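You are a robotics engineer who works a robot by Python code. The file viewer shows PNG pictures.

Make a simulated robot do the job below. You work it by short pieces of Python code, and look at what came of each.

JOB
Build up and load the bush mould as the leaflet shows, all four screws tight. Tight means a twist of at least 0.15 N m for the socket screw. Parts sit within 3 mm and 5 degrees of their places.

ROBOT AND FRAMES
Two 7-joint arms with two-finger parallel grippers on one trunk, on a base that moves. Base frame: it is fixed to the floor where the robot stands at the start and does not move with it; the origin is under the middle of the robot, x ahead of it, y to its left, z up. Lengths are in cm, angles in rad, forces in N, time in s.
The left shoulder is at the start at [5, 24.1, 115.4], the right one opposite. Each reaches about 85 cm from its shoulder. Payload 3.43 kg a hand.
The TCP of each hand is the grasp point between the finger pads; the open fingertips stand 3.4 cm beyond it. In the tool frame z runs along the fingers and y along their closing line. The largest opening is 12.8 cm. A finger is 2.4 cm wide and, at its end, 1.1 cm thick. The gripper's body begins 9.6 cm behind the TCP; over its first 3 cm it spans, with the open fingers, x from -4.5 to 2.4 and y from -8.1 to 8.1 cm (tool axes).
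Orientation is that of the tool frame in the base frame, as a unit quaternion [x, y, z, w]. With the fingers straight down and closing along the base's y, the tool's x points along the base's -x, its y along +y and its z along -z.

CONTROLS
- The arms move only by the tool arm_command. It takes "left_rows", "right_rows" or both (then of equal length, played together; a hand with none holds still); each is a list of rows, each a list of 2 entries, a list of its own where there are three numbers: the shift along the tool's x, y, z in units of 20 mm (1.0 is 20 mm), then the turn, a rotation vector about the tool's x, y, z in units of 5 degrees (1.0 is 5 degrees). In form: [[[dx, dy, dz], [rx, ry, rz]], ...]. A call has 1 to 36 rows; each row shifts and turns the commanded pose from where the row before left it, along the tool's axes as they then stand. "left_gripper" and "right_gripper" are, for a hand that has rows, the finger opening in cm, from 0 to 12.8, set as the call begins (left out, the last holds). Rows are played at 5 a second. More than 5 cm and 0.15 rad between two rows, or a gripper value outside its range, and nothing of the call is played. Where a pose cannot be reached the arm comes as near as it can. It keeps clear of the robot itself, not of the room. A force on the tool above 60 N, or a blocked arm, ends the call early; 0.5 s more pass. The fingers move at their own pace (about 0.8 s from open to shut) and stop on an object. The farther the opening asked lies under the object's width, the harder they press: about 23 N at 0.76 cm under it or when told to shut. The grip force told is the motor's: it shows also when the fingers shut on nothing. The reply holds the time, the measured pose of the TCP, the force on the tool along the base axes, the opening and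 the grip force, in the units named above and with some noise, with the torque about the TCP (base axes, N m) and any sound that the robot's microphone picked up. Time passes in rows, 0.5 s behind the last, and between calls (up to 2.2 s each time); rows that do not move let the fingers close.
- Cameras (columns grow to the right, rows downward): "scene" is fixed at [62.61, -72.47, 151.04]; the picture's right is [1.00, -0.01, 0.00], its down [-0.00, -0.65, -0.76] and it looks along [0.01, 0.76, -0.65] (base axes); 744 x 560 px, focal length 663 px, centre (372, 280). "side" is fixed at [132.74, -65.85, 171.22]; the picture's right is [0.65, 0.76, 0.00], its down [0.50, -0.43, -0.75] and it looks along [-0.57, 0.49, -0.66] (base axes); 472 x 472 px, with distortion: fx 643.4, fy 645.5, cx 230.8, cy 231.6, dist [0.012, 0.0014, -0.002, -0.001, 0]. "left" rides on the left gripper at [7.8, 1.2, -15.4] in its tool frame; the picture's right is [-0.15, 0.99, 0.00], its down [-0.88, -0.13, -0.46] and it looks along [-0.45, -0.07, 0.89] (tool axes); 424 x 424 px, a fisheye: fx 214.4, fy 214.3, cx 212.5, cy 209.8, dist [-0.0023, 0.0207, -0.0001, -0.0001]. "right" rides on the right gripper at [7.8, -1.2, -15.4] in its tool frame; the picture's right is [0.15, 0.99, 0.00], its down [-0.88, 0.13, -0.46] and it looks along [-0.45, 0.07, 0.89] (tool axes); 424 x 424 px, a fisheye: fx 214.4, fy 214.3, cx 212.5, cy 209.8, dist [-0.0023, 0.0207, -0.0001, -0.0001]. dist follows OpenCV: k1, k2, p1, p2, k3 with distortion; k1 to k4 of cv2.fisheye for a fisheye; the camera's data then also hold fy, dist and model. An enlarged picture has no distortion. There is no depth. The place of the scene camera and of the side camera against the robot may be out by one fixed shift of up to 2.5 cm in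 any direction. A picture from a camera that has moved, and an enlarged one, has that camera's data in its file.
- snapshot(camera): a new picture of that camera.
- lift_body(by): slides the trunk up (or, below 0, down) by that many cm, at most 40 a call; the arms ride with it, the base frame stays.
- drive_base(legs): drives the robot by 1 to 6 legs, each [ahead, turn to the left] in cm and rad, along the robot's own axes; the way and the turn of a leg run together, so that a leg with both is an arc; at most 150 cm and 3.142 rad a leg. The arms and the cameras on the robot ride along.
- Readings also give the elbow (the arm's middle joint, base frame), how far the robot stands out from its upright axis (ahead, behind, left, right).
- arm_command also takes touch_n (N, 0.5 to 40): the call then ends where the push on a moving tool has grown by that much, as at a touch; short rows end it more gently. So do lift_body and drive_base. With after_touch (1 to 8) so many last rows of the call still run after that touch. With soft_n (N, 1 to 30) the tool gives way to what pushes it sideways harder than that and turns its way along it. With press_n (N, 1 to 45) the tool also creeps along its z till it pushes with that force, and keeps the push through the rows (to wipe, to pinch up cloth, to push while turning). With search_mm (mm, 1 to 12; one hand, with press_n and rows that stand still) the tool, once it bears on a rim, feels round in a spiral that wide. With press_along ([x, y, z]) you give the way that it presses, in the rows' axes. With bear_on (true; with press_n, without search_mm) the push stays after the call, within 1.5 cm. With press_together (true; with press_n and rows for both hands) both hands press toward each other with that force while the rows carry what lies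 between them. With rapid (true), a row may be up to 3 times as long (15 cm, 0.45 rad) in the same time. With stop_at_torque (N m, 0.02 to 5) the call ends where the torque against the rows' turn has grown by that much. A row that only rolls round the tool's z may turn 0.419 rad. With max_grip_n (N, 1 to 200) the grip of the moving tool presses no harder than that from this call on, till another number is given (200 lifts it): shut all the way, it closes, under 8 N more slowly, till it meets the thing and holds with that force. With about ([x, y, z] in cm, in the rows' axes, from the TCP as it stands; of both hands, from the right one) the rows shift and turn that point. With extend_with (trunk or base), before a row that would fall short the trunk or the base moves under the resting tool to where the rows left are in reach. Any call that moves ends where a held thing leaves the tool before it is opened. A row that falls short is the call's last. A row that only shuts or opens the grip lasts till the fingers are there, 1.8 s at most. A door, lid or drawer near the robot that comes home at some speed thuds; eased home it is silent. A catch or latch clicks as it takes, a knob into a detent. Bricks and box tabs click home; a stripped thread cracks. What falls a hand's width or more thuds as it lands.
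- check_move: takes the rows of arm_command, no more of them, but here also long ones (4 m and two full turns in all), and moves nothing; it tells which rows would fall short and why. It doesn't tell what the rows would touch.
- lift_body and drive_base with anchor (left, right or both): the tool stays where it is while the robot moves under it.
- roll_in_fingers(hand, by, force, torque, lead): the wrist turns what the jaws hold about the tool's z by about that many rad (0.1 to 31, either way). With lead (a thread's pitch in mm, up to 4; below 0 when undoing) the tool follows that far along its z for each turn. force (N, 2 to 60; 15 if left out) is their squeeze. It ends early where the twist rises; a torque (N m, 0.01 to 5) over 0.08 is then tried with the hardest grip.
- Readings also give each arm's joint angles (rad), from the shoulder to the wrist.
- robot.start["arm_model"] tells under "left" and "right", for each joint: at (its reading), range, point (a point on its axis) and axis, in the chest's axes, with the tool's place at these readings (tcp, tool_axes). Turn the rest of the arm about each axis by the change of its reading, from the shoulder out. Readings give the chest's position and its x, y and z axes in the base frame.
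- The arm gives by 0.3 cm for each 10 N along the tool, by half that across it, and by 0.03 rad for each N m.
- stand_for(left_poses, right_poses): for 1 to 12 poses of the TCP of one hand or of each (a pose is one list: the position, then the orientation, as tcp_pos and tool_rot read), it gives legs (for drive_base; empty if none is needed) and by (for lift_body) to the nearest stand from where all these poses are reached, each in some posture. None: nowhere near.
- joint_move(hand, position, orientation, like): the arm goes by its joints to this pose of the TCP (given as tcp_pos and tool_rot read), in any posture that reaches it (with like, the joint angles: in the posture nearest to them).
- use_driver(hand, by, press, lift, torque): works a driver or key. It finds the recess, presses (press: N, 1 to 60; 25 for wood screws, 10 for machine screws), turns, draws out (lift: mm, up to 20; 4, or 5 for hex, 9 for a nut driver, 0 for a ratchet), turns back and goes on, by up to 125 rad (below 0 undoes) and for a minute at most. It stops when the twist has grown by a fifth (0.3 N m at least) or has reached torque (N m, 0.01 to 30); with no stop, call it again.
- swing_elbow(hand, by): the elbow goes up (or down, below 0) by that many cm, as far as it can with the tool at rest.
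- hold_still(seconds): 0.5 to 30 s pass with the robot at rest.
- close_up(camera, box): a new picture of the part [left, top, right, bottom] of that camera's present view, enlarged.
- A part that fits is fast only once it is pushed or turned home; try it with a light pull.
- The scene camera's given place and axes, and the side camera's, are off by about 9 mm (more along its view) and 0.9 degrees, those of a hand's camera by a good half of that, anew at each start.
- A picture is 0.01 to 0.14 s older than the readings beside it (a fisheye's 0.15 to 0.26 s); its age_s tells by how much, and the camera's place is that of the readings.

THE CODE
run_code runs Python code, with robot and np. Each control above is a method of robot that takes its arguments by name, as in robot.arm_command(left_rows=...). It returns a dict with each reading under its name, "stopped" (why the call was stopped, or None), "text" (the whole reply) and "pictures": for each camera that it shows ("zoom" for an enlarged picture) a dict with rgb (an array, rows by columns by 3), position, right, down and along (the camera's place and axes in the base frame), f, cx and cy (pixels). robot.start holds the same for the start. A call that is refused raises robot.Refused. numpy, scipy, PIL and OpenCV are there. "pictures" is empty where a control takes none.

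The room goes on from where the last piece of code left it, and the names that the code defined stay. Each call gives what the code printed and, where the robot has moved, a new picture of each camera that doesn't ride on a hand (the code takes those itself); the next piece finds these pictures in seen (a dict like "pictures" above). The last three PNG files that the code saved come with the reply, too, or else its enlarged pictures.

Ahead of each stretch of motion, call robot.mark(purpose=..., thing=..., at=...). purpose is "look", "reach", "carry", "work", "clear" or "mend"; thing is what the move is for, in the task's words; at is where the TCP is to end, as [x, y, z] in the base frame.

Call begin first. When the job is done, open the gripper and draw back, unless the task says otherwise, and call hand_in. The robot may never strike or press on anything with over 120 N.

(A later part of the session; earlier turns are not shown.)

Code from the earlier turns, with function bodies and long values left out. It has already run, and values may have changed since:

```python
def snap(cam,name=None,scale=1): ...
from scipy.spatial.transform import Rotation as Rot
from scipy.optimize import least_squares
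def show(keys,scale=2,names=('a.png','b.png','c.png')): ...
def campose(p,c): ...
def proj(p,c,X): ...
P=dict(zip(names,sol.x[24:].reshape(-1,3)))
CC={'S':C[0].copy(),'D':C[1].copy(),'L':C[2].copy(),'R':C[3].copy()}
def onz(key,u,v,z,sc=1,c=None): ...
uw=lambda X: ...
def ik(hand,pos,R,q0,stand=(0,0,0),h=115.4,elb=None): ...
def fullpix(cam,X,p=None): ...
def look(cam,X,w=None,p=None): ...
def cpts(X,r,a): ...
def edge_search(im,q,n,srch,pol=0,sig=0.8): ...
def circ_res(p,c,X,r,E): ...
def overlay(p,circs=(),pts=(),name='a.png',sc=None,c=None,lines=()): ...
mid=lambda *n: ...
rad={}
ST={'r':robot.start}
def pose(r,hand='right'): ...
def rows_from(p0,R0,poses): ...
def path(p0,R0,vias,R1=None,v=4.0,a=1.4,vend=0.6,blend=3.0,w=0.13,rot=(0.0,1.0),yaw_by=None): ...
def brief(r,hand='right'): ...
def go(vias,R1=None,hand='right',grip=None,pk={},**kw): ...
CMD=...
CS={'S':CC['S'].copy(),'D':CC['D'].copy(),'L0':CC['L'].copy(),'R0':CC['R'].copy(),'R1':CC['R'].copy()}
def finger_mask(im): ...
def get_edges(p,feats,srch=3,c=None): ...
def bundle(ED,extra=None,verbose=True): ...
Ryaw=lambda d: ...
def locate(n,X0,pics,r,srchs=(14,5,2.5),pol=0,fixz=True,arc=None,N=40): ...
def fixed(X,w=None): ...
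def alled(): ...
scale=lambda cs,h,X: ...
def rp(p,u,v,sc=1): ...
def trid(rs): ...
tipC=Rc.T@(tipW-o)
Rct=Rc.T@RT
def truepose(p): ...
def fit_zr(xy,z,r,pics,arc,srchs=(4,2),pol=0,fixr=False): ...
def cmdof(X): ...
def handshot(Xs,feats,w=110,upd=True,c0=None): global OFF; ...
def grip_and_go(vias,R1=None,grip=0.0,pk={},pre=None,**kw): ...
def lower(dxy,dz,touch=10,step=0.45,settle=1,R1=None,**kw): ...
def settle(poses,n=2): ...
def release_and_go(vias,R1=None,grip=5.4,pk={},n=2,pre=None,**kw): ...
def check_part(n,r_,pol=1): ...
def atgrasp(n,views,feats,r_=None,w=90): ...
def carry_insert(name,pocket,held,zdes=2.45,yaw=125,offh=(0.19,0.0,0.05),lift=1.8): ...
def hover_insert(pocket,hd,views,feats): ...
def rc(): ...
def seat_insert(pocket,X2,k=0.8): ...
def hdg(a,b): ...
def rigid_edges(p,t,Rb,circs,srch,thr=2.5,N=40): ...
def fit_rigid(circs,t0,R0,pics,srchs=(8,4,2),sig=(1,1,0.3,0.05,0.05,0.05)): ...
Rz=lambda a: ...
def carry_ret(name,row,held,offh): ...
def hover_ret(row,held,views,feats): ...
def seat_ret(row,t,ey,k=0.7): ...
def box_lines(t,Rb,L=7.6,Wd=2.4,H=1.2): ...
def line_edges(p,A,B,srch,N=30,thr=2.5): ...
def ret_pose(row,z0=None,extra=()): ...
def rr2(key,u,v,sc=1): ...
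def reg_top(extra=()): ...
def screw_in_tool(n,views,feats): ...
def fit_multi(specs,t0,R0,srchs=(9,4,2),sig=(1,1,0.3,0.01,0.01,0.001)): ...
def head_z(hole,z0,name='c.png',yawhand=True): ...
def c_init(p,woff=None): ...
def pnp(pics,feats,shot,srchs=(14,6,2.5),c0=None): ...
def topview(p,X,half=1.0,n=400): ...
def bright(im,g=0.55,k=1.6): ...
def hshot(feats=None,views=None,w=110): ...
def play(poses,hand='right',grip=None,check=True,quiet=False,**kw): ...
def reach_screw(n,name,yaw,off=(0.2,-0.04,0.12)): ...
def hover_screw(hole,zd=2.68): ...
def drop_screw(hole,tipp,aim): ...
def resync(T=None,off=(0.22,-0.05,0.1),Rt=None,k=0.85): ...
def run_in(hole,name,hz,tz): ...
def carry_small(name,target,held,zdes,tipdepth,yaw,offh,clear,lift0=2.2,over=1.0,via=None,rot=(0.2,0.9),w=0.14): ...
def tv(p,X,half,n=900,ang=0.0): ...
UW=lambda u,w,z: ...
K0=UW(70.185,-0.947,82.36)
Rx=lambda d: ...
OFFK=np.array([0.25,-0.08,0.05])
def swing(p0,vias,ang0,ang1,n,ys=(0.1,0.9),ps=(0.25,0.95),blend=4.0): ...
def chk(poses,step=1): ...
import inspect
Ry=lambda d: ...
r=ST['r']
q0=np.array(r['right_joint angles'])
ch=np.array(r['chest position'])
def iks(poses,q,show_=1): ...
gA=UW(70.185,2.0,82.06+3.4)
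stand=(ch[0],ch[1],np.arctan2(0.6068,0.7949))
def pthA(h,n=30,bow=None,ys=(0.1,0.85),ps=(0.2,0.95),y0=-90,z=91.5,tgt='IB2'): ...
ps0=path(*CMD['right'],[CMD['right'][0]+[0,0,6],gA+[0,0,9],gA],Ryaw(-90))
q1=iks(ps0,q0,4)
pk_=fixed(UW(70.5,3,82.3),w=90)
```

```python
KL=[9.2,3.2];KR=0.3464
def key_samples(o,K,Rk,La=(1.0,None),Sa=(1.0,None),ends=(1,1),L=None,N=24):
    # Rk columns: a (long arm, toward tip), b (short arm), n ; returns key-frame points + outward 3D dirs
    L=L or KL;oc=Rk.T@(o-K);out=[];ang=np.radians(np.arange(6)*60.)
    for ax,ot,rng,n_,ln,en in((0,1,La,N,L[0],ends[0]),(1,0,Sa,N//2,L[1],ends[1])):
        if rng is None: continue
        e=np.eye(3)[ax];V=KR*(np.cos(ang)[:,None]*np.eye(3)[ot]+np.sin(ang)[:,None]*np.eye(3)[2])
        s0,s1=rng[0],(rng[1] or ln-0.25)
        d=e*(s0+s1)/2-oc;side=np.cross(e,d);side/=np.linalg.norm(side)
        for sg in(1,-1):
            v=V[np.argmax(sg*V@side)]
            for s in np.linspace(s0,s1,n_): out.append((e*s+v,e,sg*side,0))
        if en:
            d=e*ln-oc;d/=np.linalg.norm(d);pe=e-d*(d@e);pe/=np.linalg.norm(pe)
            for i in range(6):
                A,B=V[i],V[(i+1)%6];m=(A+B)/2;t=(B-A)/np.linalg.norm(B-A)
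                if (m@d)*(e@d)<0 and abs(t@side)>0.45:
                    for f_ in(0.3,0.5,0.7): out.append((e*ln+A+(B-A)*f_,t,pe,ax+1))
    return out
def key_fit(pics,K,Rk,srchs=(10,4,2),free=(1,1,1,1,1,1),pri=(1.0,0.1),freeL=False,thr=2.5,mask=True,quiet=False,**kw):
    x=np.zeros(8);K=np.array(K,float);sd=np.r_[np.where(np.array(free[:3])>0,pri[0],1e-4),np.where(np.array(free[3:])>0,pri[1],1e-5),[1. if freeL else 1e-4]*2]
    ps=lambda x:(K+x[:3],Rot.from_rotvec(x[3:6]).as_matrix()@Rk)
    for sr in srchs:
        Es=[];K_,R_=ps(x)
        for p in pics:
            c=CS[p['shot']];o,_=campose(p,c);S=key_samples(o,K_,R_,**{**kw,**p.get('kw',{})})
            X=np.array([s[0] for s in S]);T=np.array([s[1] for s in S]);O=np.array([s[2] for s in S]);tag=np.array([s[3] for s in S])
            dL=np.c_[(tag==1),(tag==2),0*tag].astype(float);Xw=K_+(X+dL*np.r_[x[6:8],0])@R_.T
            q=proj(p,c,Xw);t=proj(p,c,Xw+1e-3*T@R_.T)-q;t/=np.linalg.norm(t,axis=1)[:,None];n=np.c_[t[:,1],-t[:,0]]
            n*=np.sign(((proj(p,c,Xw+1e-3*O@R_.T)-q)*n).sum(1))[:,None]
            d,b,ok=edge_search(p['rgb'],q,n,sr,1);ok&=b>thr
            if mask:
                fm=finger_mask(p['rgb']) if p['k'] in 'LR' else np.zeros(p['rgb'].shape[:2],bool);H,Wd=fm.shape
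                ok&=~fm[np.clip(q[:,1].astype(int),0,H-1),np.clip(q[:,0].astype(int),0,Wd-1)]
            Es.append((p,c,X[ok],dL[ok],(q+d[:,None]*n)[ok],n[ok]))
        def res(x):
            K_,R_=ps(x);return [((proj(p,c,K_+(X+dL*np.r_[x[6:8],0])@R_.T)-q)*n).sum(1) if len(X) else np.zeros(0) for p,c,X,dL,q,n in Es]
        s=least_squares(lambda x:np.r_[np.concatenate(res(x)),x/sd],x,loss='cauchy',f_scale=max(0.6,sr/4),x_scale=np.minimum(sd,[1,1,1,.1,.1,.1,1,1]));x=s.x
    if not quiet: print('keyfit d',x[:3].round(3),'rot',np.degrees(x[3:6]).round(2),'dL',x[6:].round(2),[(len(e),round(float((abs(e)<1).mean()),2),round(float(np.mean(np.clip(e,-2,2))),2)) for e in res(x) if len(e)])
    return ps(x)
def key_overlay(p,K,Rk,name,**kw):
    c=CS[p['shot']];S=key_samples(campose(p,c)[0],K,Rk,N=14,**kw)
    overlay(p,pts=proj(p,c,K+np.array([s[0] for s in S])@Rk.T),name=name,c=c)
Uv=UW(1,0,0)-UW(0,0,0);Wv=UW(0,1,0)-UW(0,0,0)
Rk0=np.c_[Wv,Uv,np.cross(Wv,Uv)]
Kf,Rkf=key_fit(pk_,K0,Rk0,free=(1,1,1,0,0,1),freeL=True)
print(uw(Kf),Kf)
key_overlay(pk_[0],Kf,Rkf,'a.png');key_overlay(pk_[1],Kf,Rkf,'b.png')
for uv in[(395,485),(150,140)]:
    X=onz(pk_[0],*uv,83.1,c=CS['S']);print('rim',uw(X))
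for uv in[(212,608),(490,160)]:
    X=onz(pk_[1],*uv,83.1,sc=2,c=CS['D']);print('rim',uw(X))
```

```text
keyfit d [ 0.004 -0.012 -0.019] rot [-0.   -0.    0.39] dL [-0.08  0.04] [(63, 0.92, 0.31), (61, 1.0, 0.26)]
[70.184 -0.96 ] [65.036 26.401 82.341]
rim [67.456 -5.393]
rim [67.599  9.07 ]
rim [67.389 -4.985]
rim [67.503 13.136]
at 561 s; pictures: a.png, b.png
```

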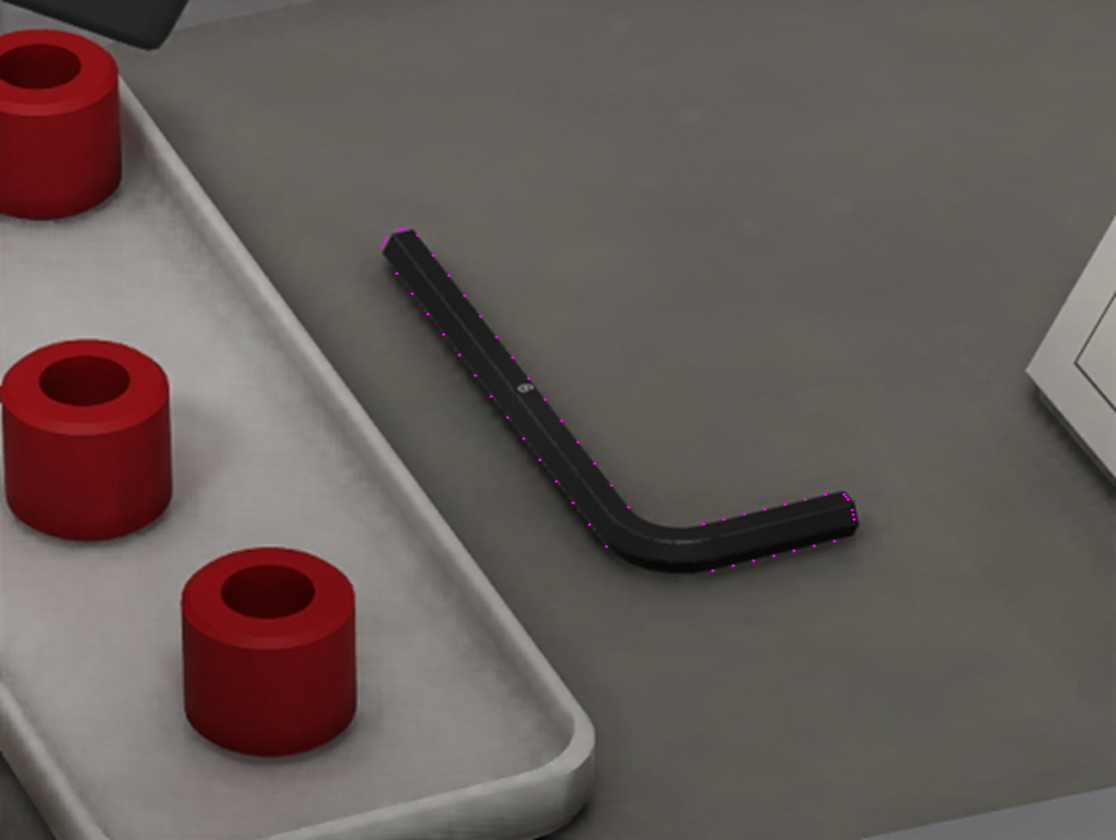

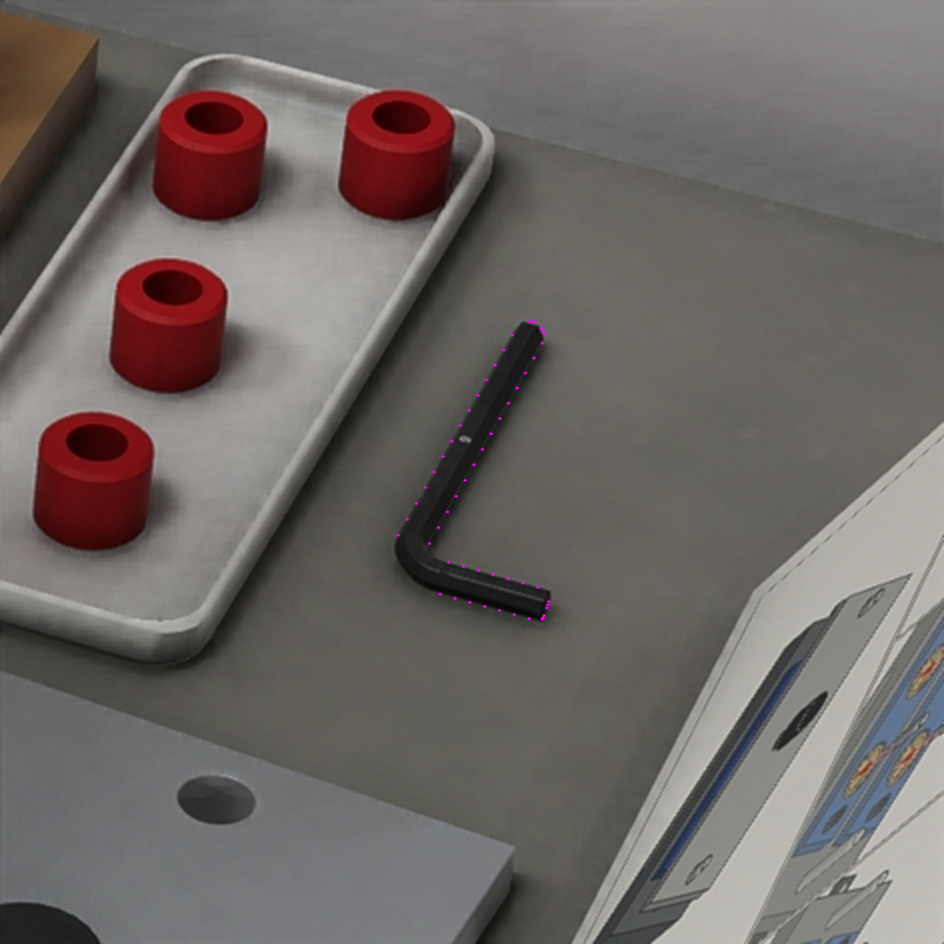

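```python
KL=[9.12,3.22];KHOME=(Kf.copy(),Rkf.copy())
SP=2.35   # pad centre along the long arm
gA_true=Kf+Rkf[:,0]*SP;gA_true[2]=82.05+3.4
gA=gA_true-OFFK;yA=-90+0.39
p0=CMD['right'][0]
robot.mark(purpose='reach',thing='hex key',at=list(map(float,gA)))
ps=path(*CMD['right'],[p0+[0,0,5.5],gA+[0,0,8.5],gA+[0,0,1.6]],Ryaw(yA),blend=[3,5],rot=(0.1,0.85),vend=0.4)
print(len(ps))
play(settle(ps),grip=1.9)
print(rc())
p=snap('right','a.png',2)
```

```text
14
t 563.9 stop None pos [63.81 28.65 87.14] yaw -66.43 tilt [-0.29  0.19] F [0.3, 0.6, 0.5] T [-0.01, -0.01, -0.01] gap 1.89 0.1
   q [1.354, 0.288, -1.318, 1.038, -1.84, 1.623, 2.531] elbow [56.11, -0.3, 109.45] chest [9.7, 3.3, 115.7]
[-0.048  0.01   0.14 ]
at 564 s; pictures: scene, side, a.png
```

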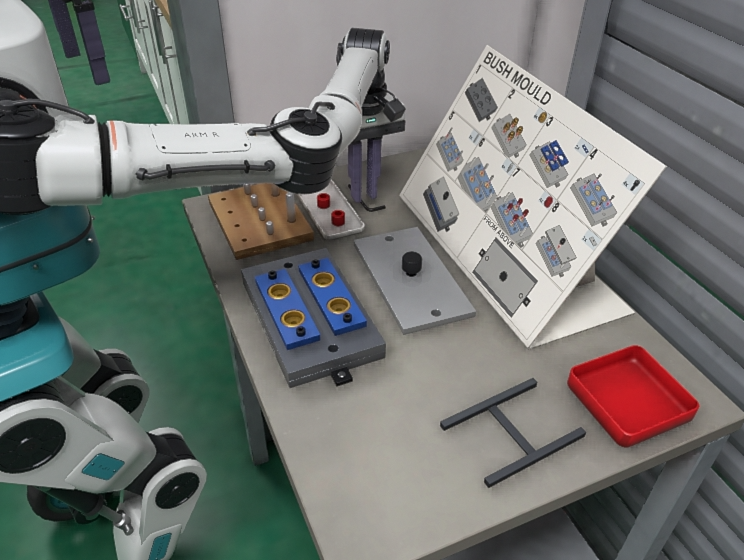

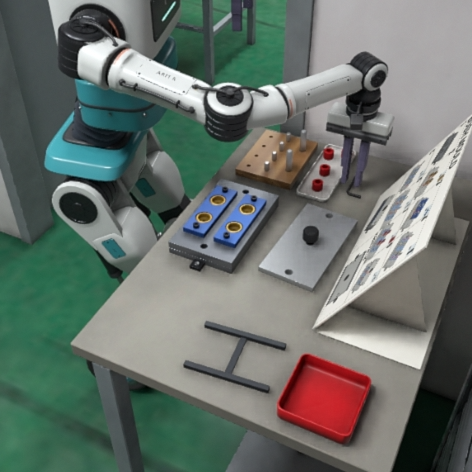

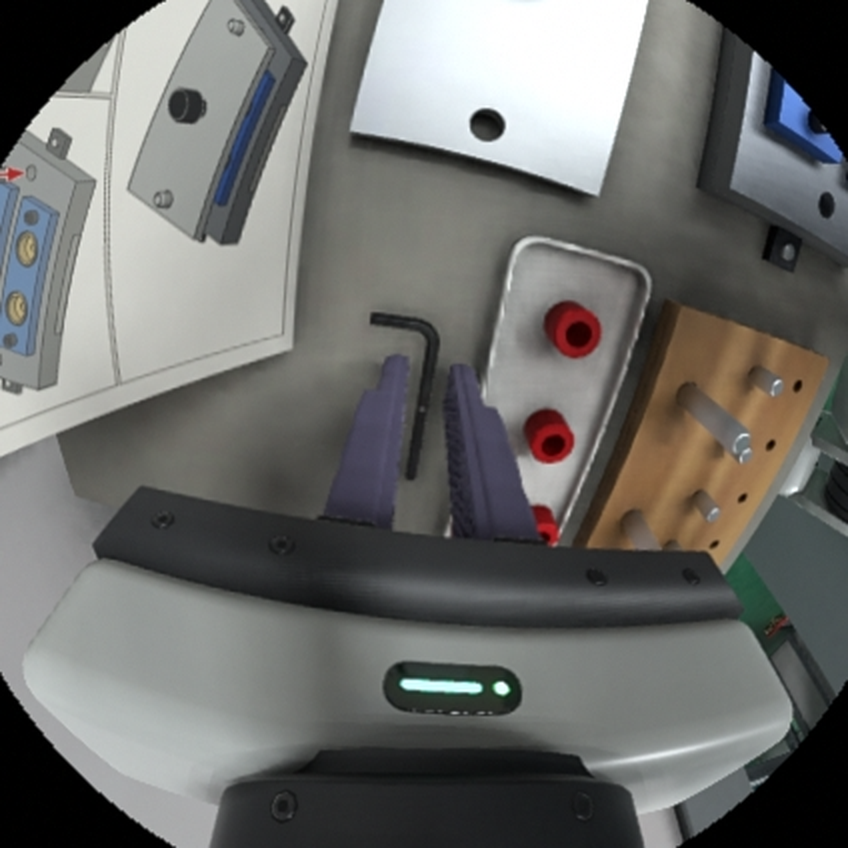

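```python
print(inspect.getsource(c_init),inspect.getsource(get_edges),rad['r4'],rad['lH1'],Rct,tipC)
p,sh,T,R=hshot(['r3','r4','lH1'],[mid('r3','r4'),P['lH1']],w=110)
print(T,T-CMD['right'][0],np.degrees(Rot.from_matrix(R@CMD['right'][1].T).as_rotvec()))
z=look('right',Kf+Rkf[:,0]*3+Rkf[:,1]*0.6,w=110,p=p);z['shot']=sh
K1,R1_=key_fit([z],Kf,Rkf,free=(1,1,0,0,0,1))
print('key in tool',R.T@(K1-T),R.T@R1_[:,0])
key_overlay(z,K1,R1_,'a.png')
f_=fixed(UW(70.5,2,83),w=80);show(f_,names=('b.png','c.png'))
```

```text
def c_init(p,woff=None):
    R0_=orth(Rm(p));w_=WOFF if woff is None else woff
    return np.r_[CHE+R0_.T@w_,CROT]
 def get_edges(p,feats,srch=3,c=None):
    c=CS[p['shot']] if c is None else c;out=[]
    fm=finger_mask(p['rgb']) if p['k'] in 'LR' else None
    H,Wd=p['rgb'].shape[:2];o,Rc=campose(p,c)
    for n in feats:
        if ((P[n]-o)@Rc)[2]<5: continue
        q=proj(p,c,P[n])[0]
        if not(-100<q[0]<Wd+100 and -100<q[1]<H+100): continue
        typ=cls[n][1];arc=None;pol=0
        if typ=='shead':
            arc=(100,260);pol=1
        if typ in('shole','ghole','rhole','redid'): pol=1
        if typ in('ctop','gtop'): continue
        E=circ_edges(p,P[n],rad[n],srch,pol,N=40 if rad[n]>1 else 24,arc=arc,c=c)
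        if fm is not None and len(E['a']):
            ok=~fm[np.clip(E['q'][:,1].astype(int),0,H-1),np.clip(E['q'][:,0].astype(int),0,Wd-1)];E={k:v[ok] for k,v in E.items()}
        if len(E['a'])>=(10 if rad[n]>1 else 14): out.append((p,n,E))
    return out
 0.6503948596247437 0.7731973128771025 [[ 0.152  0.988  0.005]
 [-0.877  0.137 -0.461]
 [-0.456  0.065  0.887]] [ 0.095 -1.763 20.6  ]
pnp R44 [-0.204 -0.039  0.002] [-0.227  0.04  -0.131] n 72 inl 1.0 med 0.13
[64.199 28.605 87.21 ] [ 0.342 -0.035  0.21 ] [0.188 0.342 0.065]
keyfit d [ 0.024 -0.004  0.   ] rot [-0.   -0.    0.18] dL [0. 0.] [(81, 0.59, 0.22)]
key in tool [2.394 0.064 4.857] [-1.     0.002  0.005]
at 564 s; pictures: a.png, b.png, c.png
```

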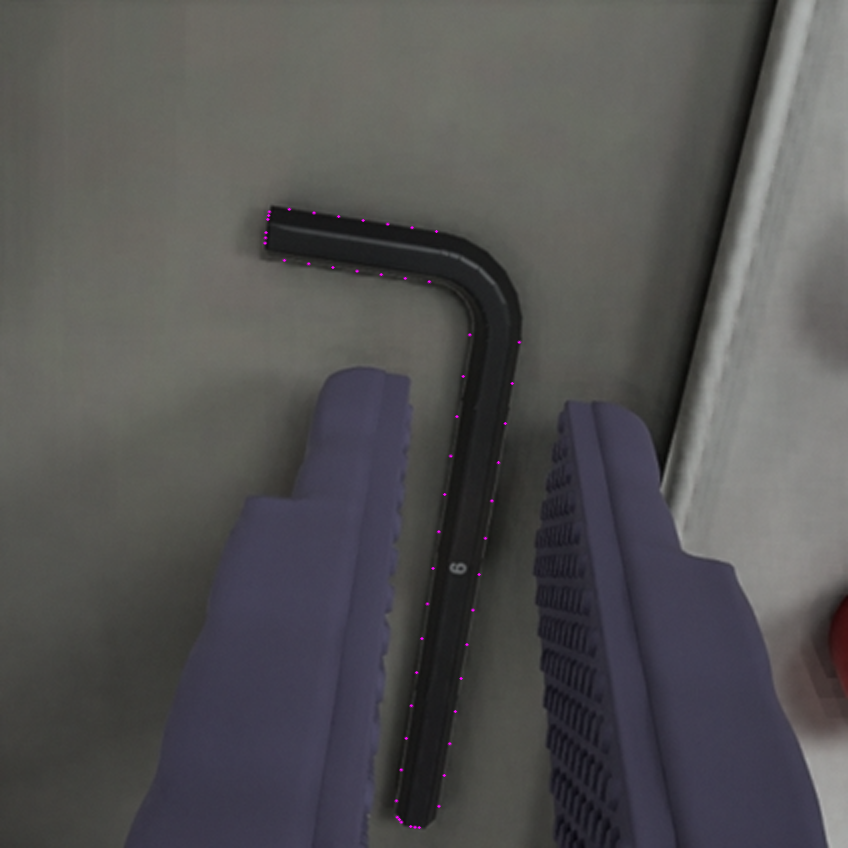

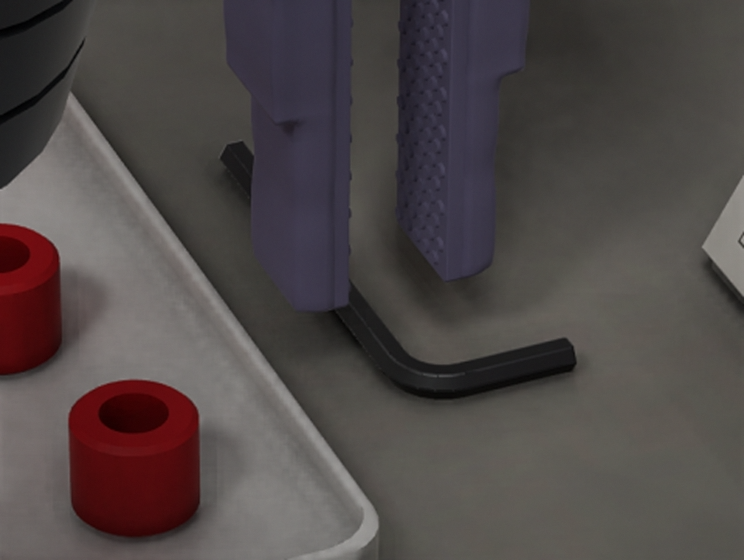

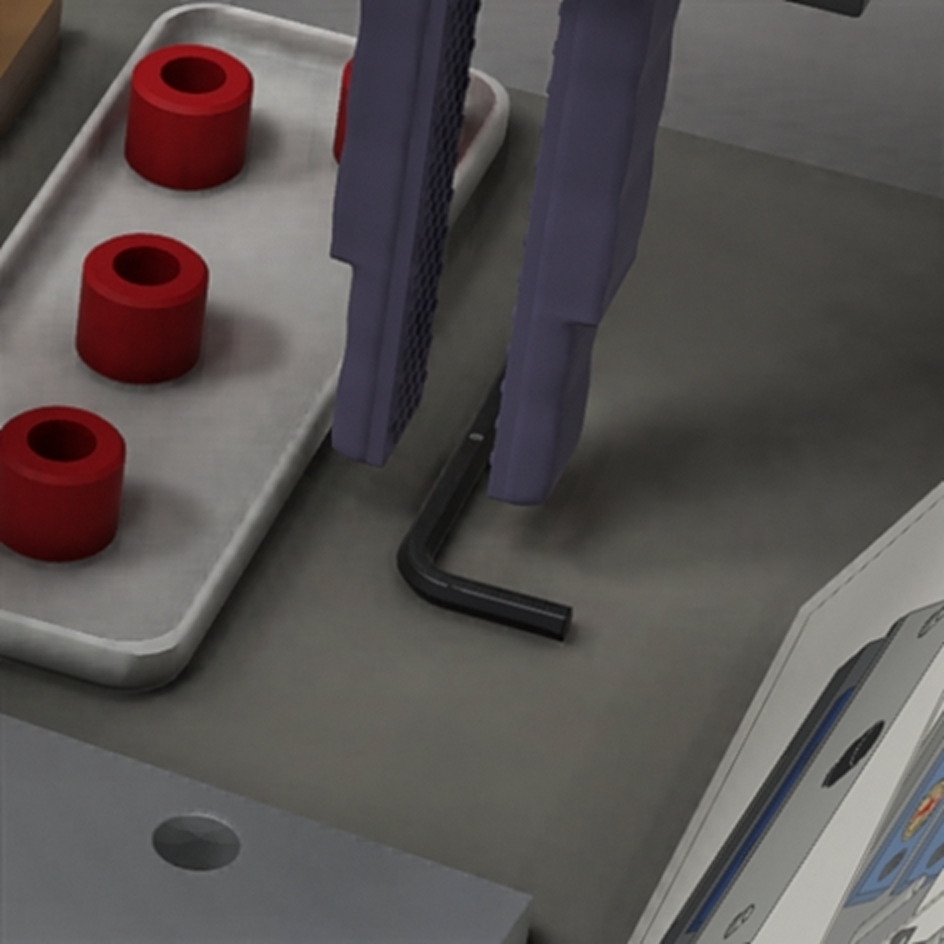

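```python
d=R@np.array([0.04,0.06,0])
r=lower(d[:2],1.82,touch=3,step=0.4,settle=2)
print(rc(),CMD['right'][0])
p,sh,T,R=hshot(['r3','r4','lH1'],[mid('r3','r4'),P['lH1']],w=110)
print(T,T-CMD['right'][0],np.degrees(Rot.from_matrix(R@CMD['right'][1].T).as_rotvec()))
z=look('right',Kf+Rkf[:,0]*3+Rkf[:,1]*0.6,w=110,p=p);z['shot']=sh
K1,R1_=key_fit([z],Kf,Rkf,free=(1,1,0,0,0,1))
print('key in tool',R.T@(K1-T),R.T@R1_[:,0])
key_overlay(z,K1,R1_,'a.png')
f_=fixed(UW(70.5,2,83),w=70);show(f_,names=('b.png','c.png'))
```

```text
t 565.7 stop None pos [63.83 28.58 85.41] yaw -66.43 tilt [-0.29  0.19] F [0.0, 0.0, 2.2] T [-0.01, -0.04, -0.02] gap 1.88 0.1
   q [1.328, 0.288, -1.328, 1.035, -1.854, 1.593, 2.529] elbow [55.97, -0.3, 108.99] chest [9.69, 3.29, 115.71]
[0.012 0.001 0.23 ] [63.818 28.579 85.18 ]
pnp R45 [-0.004 -0.02  -0.044] [-0.216 -0.019  0.041] n 72 inl 1.0 med 0.18
[64.125 28.485 85.48 ] [ 0.306 -0.094  0.3  ] [0.227 0.286 0.084]
keyfit d [ 0.015 -0.    -0.   ] rot [-0.   -0.    0.16] dL [-0.  0.] [(69, 0.65, 0.34)]
key in tool [ 2.298 -0.034  3.126] [-1.     0.001  0.006]
at 566 s; pictures: scene, side, a.png, b.png, c.png
```

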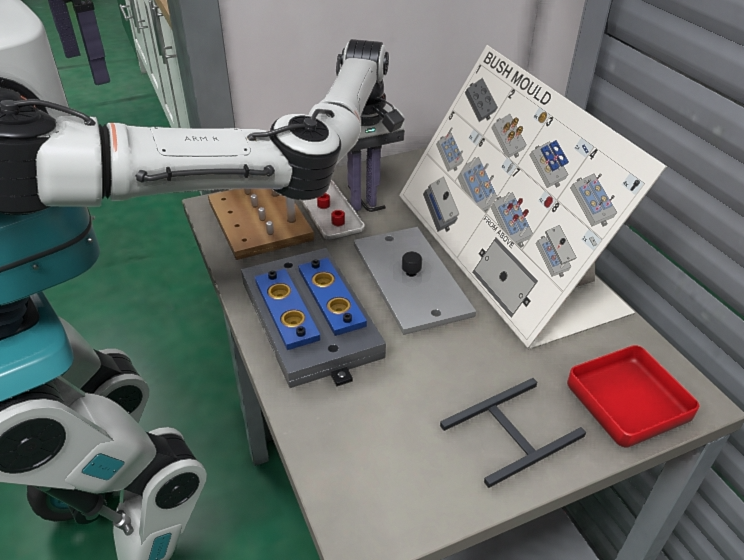

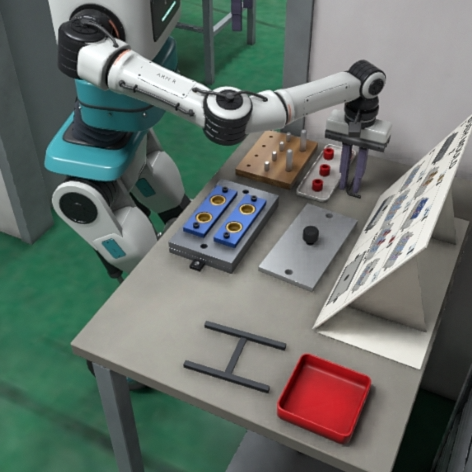

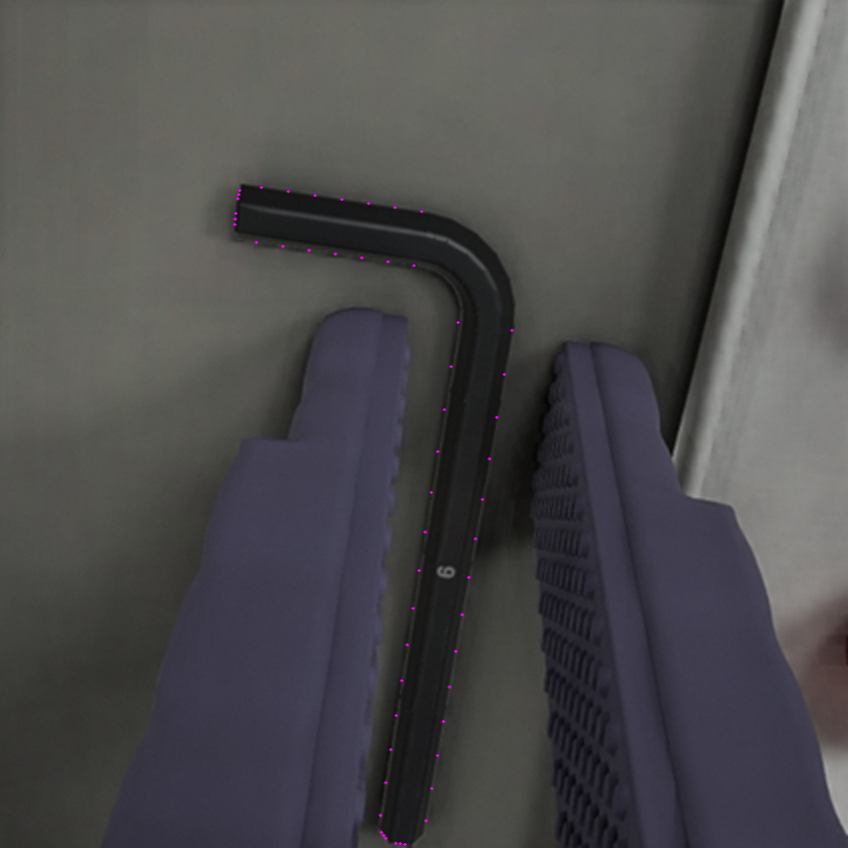

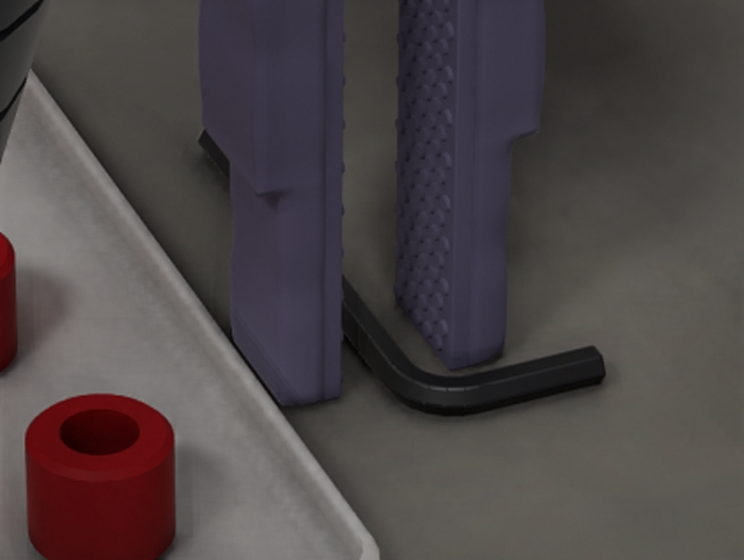

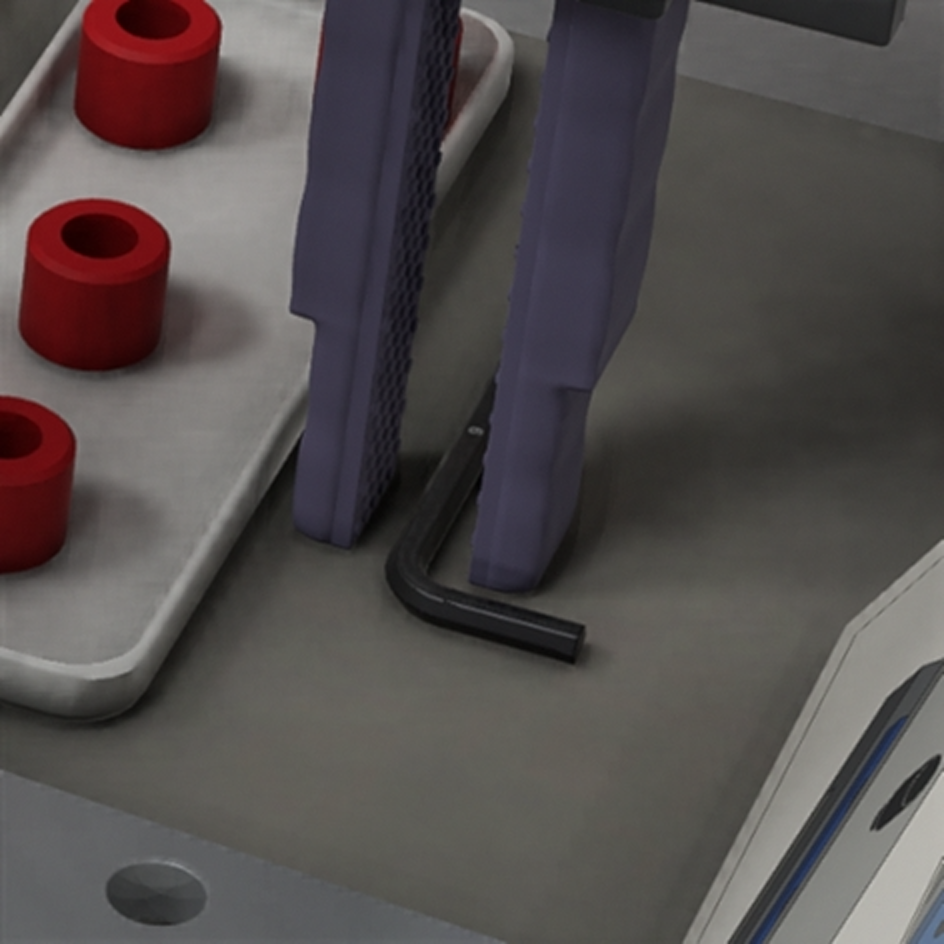

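```python
KPICK=(CMD['right'][0].copy(),CMD['right'][1].copy())
r=play([CMD['right']],grip=0.0,max_grip_n=14)
p,sh,T,R=hshot(['r3','r4','lH1'],[mid('r3','r4'),P['lH1']],w=110)
z=look('right',Kf+Rkf[:,0]*3+Rkf[:,1]*0.6,w=110,p=p);z['shot']=sh
K1,R1_=key_fit([z],Kf,Rkf,free=(1,1,0,0,0,1))
print('key in tool',R.T@(K1-T),R.T@R1_)
key_overlay(z,K1,R1_,'a.png')
f_=fixed(UW(70.5,2,83),w=70);key_overlay(f_[0],K1,R1_,'b.png');key_overlay(f_[1],K1,R1_,'c.png')
```

```text
t 566.9 stop None pos [63.91 28.69 85.45] yaw -66.59 tilt [0.03 0.25] F [-0.6, -0.6, 2.6] T [-0.01, -0.03, 0.05] gap 0.64 15.3
   q [1.328, 0.288, -1.33, 1.038, -1.855, 1.593, 2.532] elbow [55.97, -0.3, 108.99] chest [9.68, 3.28, 115.7]
pnp R46 [-0.137 -0.125 -0.064] [-0.2    0.059 -1.239] n 72 inl 1.0 med 0.15
keyfit d [-0.072 -0.029  0.   ] rot [ 0.    0.   -0.13] dL [0. 0.] [(32, 0.78, -0.41)]
key in tool [2.313 0.015 3.122] [[-1.     0.003  0.003]
 [-0.003 -1.    -0.001]
 [ 0.003 -0.001  1.   ]]
at 567 s; pictures: scene, side, a.png, b.png, c.png
```

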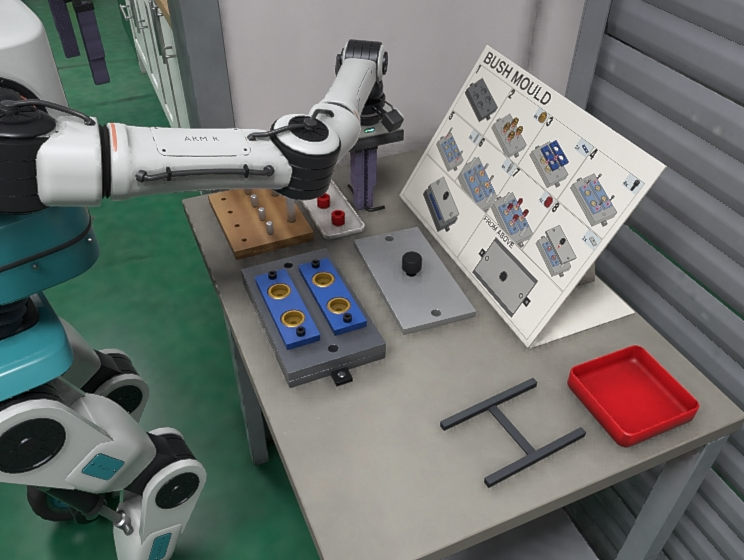

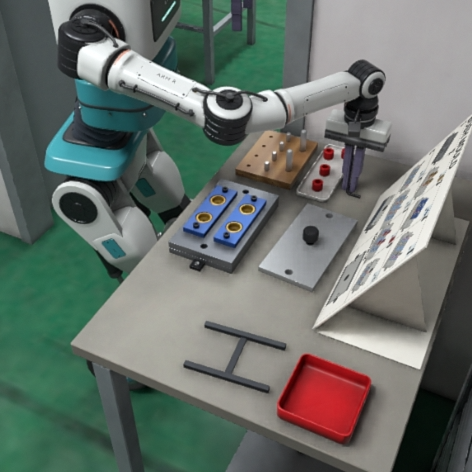

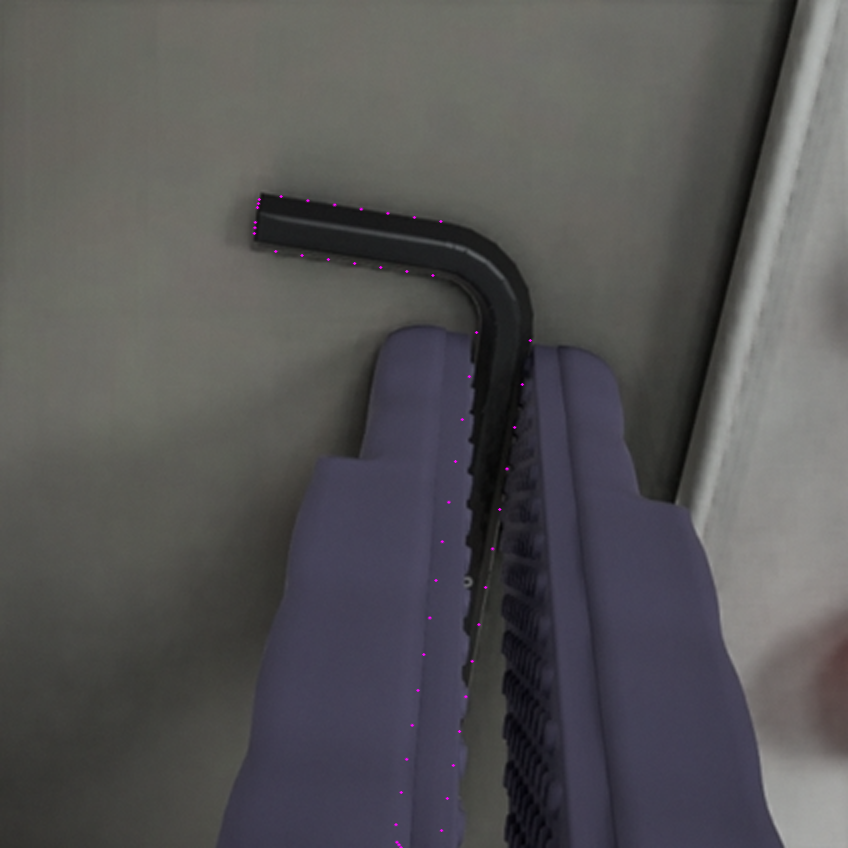

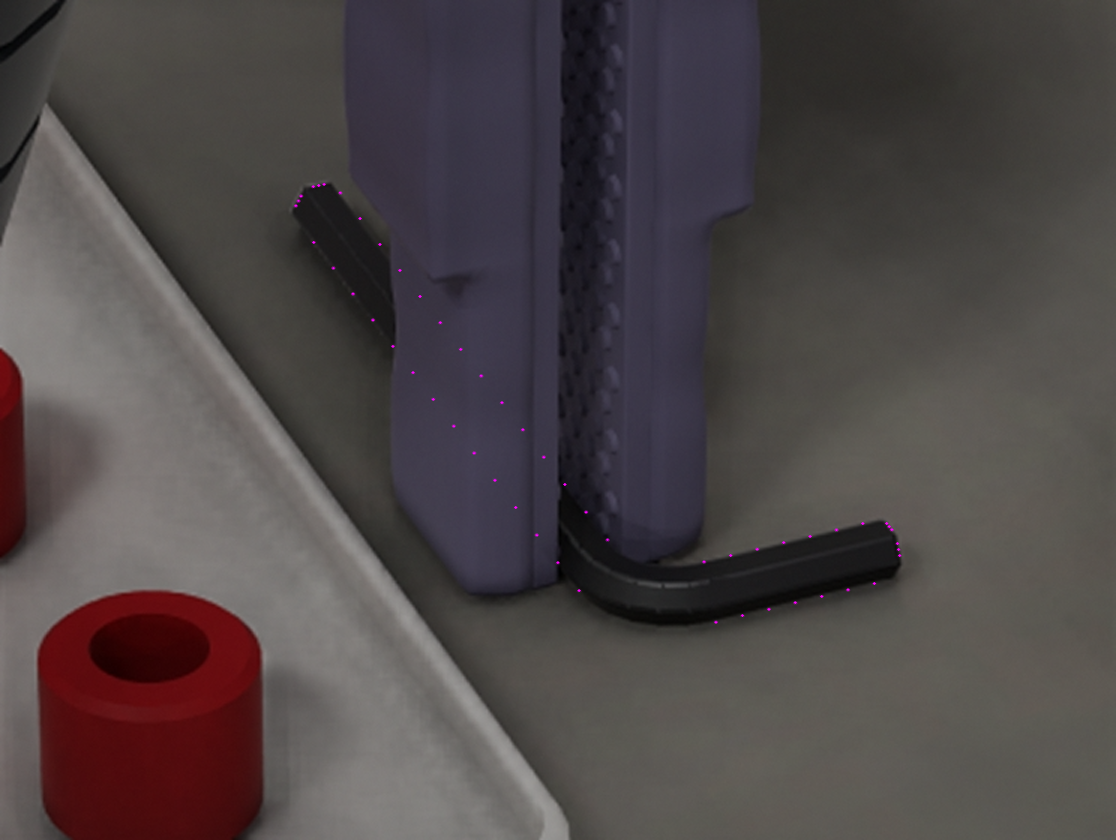

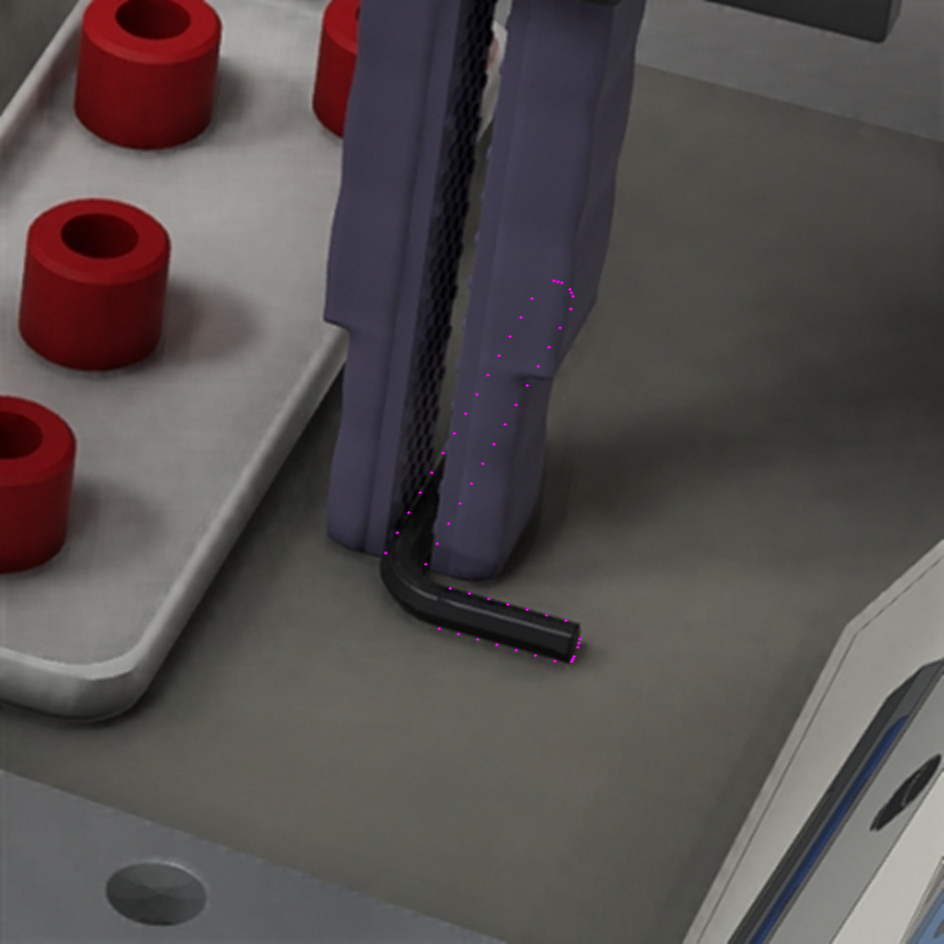

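```python
KT=np.array([2.31,0,3.12]);TIPT=KT-[KL[0],0,0]
def sstep(t,a,b,e=0.25):
    t=np.clip((t-a)/(b-a),0,1);return float(np.where(t<e,t*t/(2*e),np.where(t>1-e,1-e-(1-t)**2/(2*e),t-e/2))/(1-e))
def polyline(pts,blend):
    P_=[np.array(v,float) for v in pts];dense=[P_[0]]
    for i in range(1,len(P_)-1):
        A,B,Cc=P_[i-1],P_[i],P_[i+1];la,lb=np.linalg.norm(B-A),np.linalg.norm(Cc-B);bl=blend[i-1] if np.ndim(blend) else blend
        s_,e_=B+(A-B)/la*min(bl,(0.7 if i==1 else 0.5)*la),B+(Cc-B)/lb*min(bl,0.7*lb if i==len(P_)-2 else 0.5*lb)
        dense+=[(1-t)**2*s_+2*t*(1-t)*B+t*t*e_ for t in np.linspace(0,1,12)]
    dense=np.array(dense+[P_[-1]]);S=np.r_[0,np.cumsum(np.linalg.norm(np.diff(dense,axis=0),axis=1))]
    return lambda f:np.array([np.interp(f*S[-1],S,dense[:,j]) for j in range(3)])
def resample(fn,v=4.0,w=0.143,r0=(0.3,0.65),r1=(0.12,0.35,0.7),N=500):
    ts=np.linspace(0,1,N);D=[fn(t) for t in ts]
    c=np.r_[0,np.cumsum([max(np.linalg.norm(b[0]-a[0])/v,Rot.from_matrix(b[1]@a[1].T).magnitude()/w)+1e-9 for a,b in zip(D[:-1],D[1:])])]
    m=int(max(0,np.ceil(c[-1]-sum(r0)-sum(r1))));st=np.r_[r0,np.ones(m),r1[::-1]];f=np.cumsum(st)/st.sum()
    return [fn(float(np.interp(x*c[-1],c,ts))) for x in f]
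HK=85
def Rp(h,ph): return Ryaw(float(h))@Ry(float(ph))
OFFH=np.array([0.2,-0.08,0.08])
hovK=np.r_[P['IB2'][:2],86.1]-Rp(HK,90)@TIPT-OFFH
p0=CMD['right'][0];zc=hovK[2]+3.0
pl=polyline([p0,np.r_[p0[:2],zc],np.r_[hovK[:2],zc],hovK],[5,2.2])
fA=lambda t:(pl(t),Rp(yA+(HK-yA)*sstep(t,0.08,0.72,0.15),90*sstep(t,0.55,0.95,0.2)))
ps=resample(fA);print(len(ps),hovK)
iks(ps,np.array(ST['r']['right_joint angles']),2)
print([np.r_[uw(p+R_@TIPT),(p+R_@TIPT)[2]].round(1).tolist() for p,R_ in ps[::2]])
print(chk(ps))
```

```text
35 [61.178 -5.611 92.83 ]
0 [ 1.34  0.29 -1.33  1.04 -1.85  1.61  2.54] e 0.0 elb [ 56.  -0. 109.] wr [ 64.  29. 110.]
2 [ 1.43  0.3  -1.3   1.07 -1.8   1.7   2.43] e 0.0 elb [ 56.  -0. 112.] wr [ 64.  29. 115.]
4 [ 1.47  0.33 -1.3   1.11 -1.77  1.74  2.16] e 0.0 elb [ 57.  -1. 113.] wr [ 64.  28. 118.]
6 [ 1.48  0.39 -1.29  1.2  -1.74  1.77  1.91] e 0.0 elb [ 58.  -3. 114.] wr [ 64.  26. 119.]
8 [ 1.48  0.47 -1.29  1.31 -1.71  1.78  1.65] e 0.0 elb [ 58.  -5. 114.] wr [ 63.  24. 119.]
10 [ 1.47  0.55 -1.29  1.41 -1.69  1.78  1.39] e 0.0 elb [ 59.  -8. 113.] wr [ 63.  21. 119.]
12 [ 1.46  0.62 -1.29  1.5  -1.67  1.78  1.12] e 0.0 elb [ 59. -10. 113.] wr [ 63.  19. 119.]
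14 [ 1.46  0.7  -1.29  1.58 -1.66  1.78  0.85] e 0.0 elb [ 59. -12. 113.] wr [ 63.  17. 119.]
16 [ 1.45  0.77 -1.28  1.66 -1.64  1.78  0.57] e 0.0 elb [ 59. -15. 113.] wr [ 63.  15. 119.]
18 [ 1.44  0.85 -1.28  1.73 -1.62  1.78  0.28] e 0.0 elb [ 59. -17. 113.] wr [ 63.  12. 119.]
20 [ 1.41  0.98 -1.24  1.85 -1.61  1.69 -0.  ] e 0.0 elb [ 58. -21. 113.] wr [ 62.   8. 119.]
22 [ 1.33  1.17 -1.18  1.93 -1.51  1.5  -0.32] e 0.0 elb [ 56. -27. 113.] wr [ 63.   2. 119.]
24 [ 1.22  1.38 -1.15  1.93 -1.28  1.26 -0.71] e 0.0 elb [ 53. -32. 114.] wr [ 65.  -5. 116.]
26 [ 1.11  1.57 -1.21  1.89 -0.89  1.04 -1.14] e 0.0 elb [ 49. -36. 115.] wr [ 67. -13. 112.]
28 [ 1.06  1.66 -1.37  1.8  -0.41  1.01 -1.65] e 0.0 elb [ 47. -38. 116.] wr [ 68. -19. 107.]
30 [ 1.    1.65 -1.54  1.65 -0.01  1.18 -2.07] e 0.0 elb [ 47. -38. 116.] wr [ 69. -24. 101.]
32 [ 0.91  1.59 -1.65  1.48  0.23  1.43 -2.32] e 0.0 elb [ 48. -37. 115.] wr [ 68. -28.  95.]
34 [ 0.89  1.55 -1.68  1.44  0.24  1.45 -2.36] e 0.0 elb [ 49. -36. 114.] wr [ 68. -28.  93.]
[[69.9, 8.3, 83.3], [69.0, 8.2, 88.6], [66.8, 7.0, 91.0], [64.3, 4.3, 92.3], [62.0, 0.9, 92.7], [60.1, -2.9, 92.7], [58.7, -6.8, 92.7], [57.9, -10.8, 92.7], [57.6, -14.6, 92.7], [57.8, -18.1, 92.7], [58.5, -20.8, 92.1], [59.1, -22.2, 91.0], [59.1, -23.0, 89.8], [58.1, -23.5, 88.8], [57.1, -23.7, 88.4], [56.1, -23.9, 88.5], [54.5, -25.7, 87.9], [54.5, -25.8, 86.0]]
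every row is in reach
at 567 s; pictures: scene, side
```

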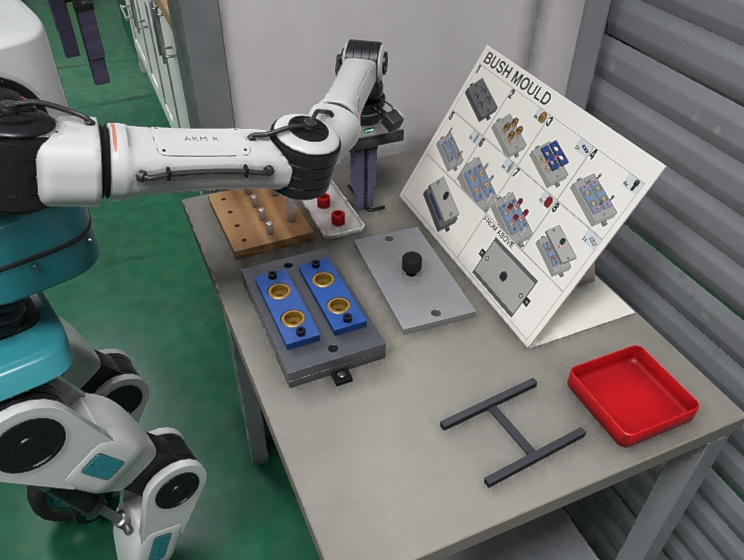

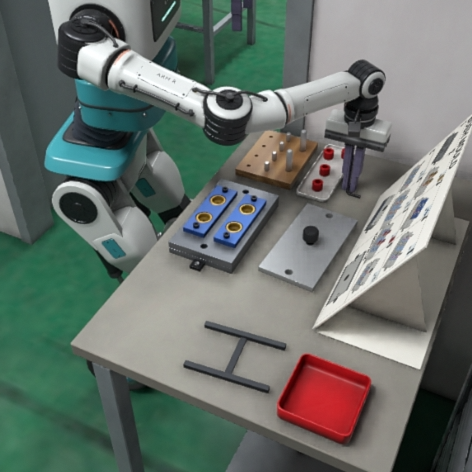

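```python
hovK=np.r_[P['IB2'][:2],86.5]-Rp(HK,90)@TIPT-OFFH
zc=hovK[2]+2.8
pl=polyline([p0,np.r_[p0[:2],zc],np.r_[hovK[:2],zc],hovK],[5,2.0])
ps=resample(fA);print(len(ps))
robot.mark(purpose='carry',thing='hex key',at=list(map(float,hovK-[0,0,2.6])))
r=play(settle(ps,36-len(ps)));print(rc())
p=snap('right','a.png',2)
f_=fixed(P['IB2']+[0,0,3.5],w=110);show(f_,names=('b.png','c.png'))
```

```text
35
t 574.2 stop None pos [61.17 -5.59 93.2 ] yaw -36.03 tilt [-17.65  54.51] F [-0.5, -0.4, -0.3] T [0.0, 0.0, 0.0] gap 0.64 16.1
   q [0.759, 1.559, -1.541, 1.442, 0.241, 1.45, -2.351] elbow [48.29, -36.29, 113.93] chest [9.72, 3.29, 115.7]
[-0.008  0.021 -0.03 ]
at 574 s; pictures: scene, side, a.png, b.png, c.png
```

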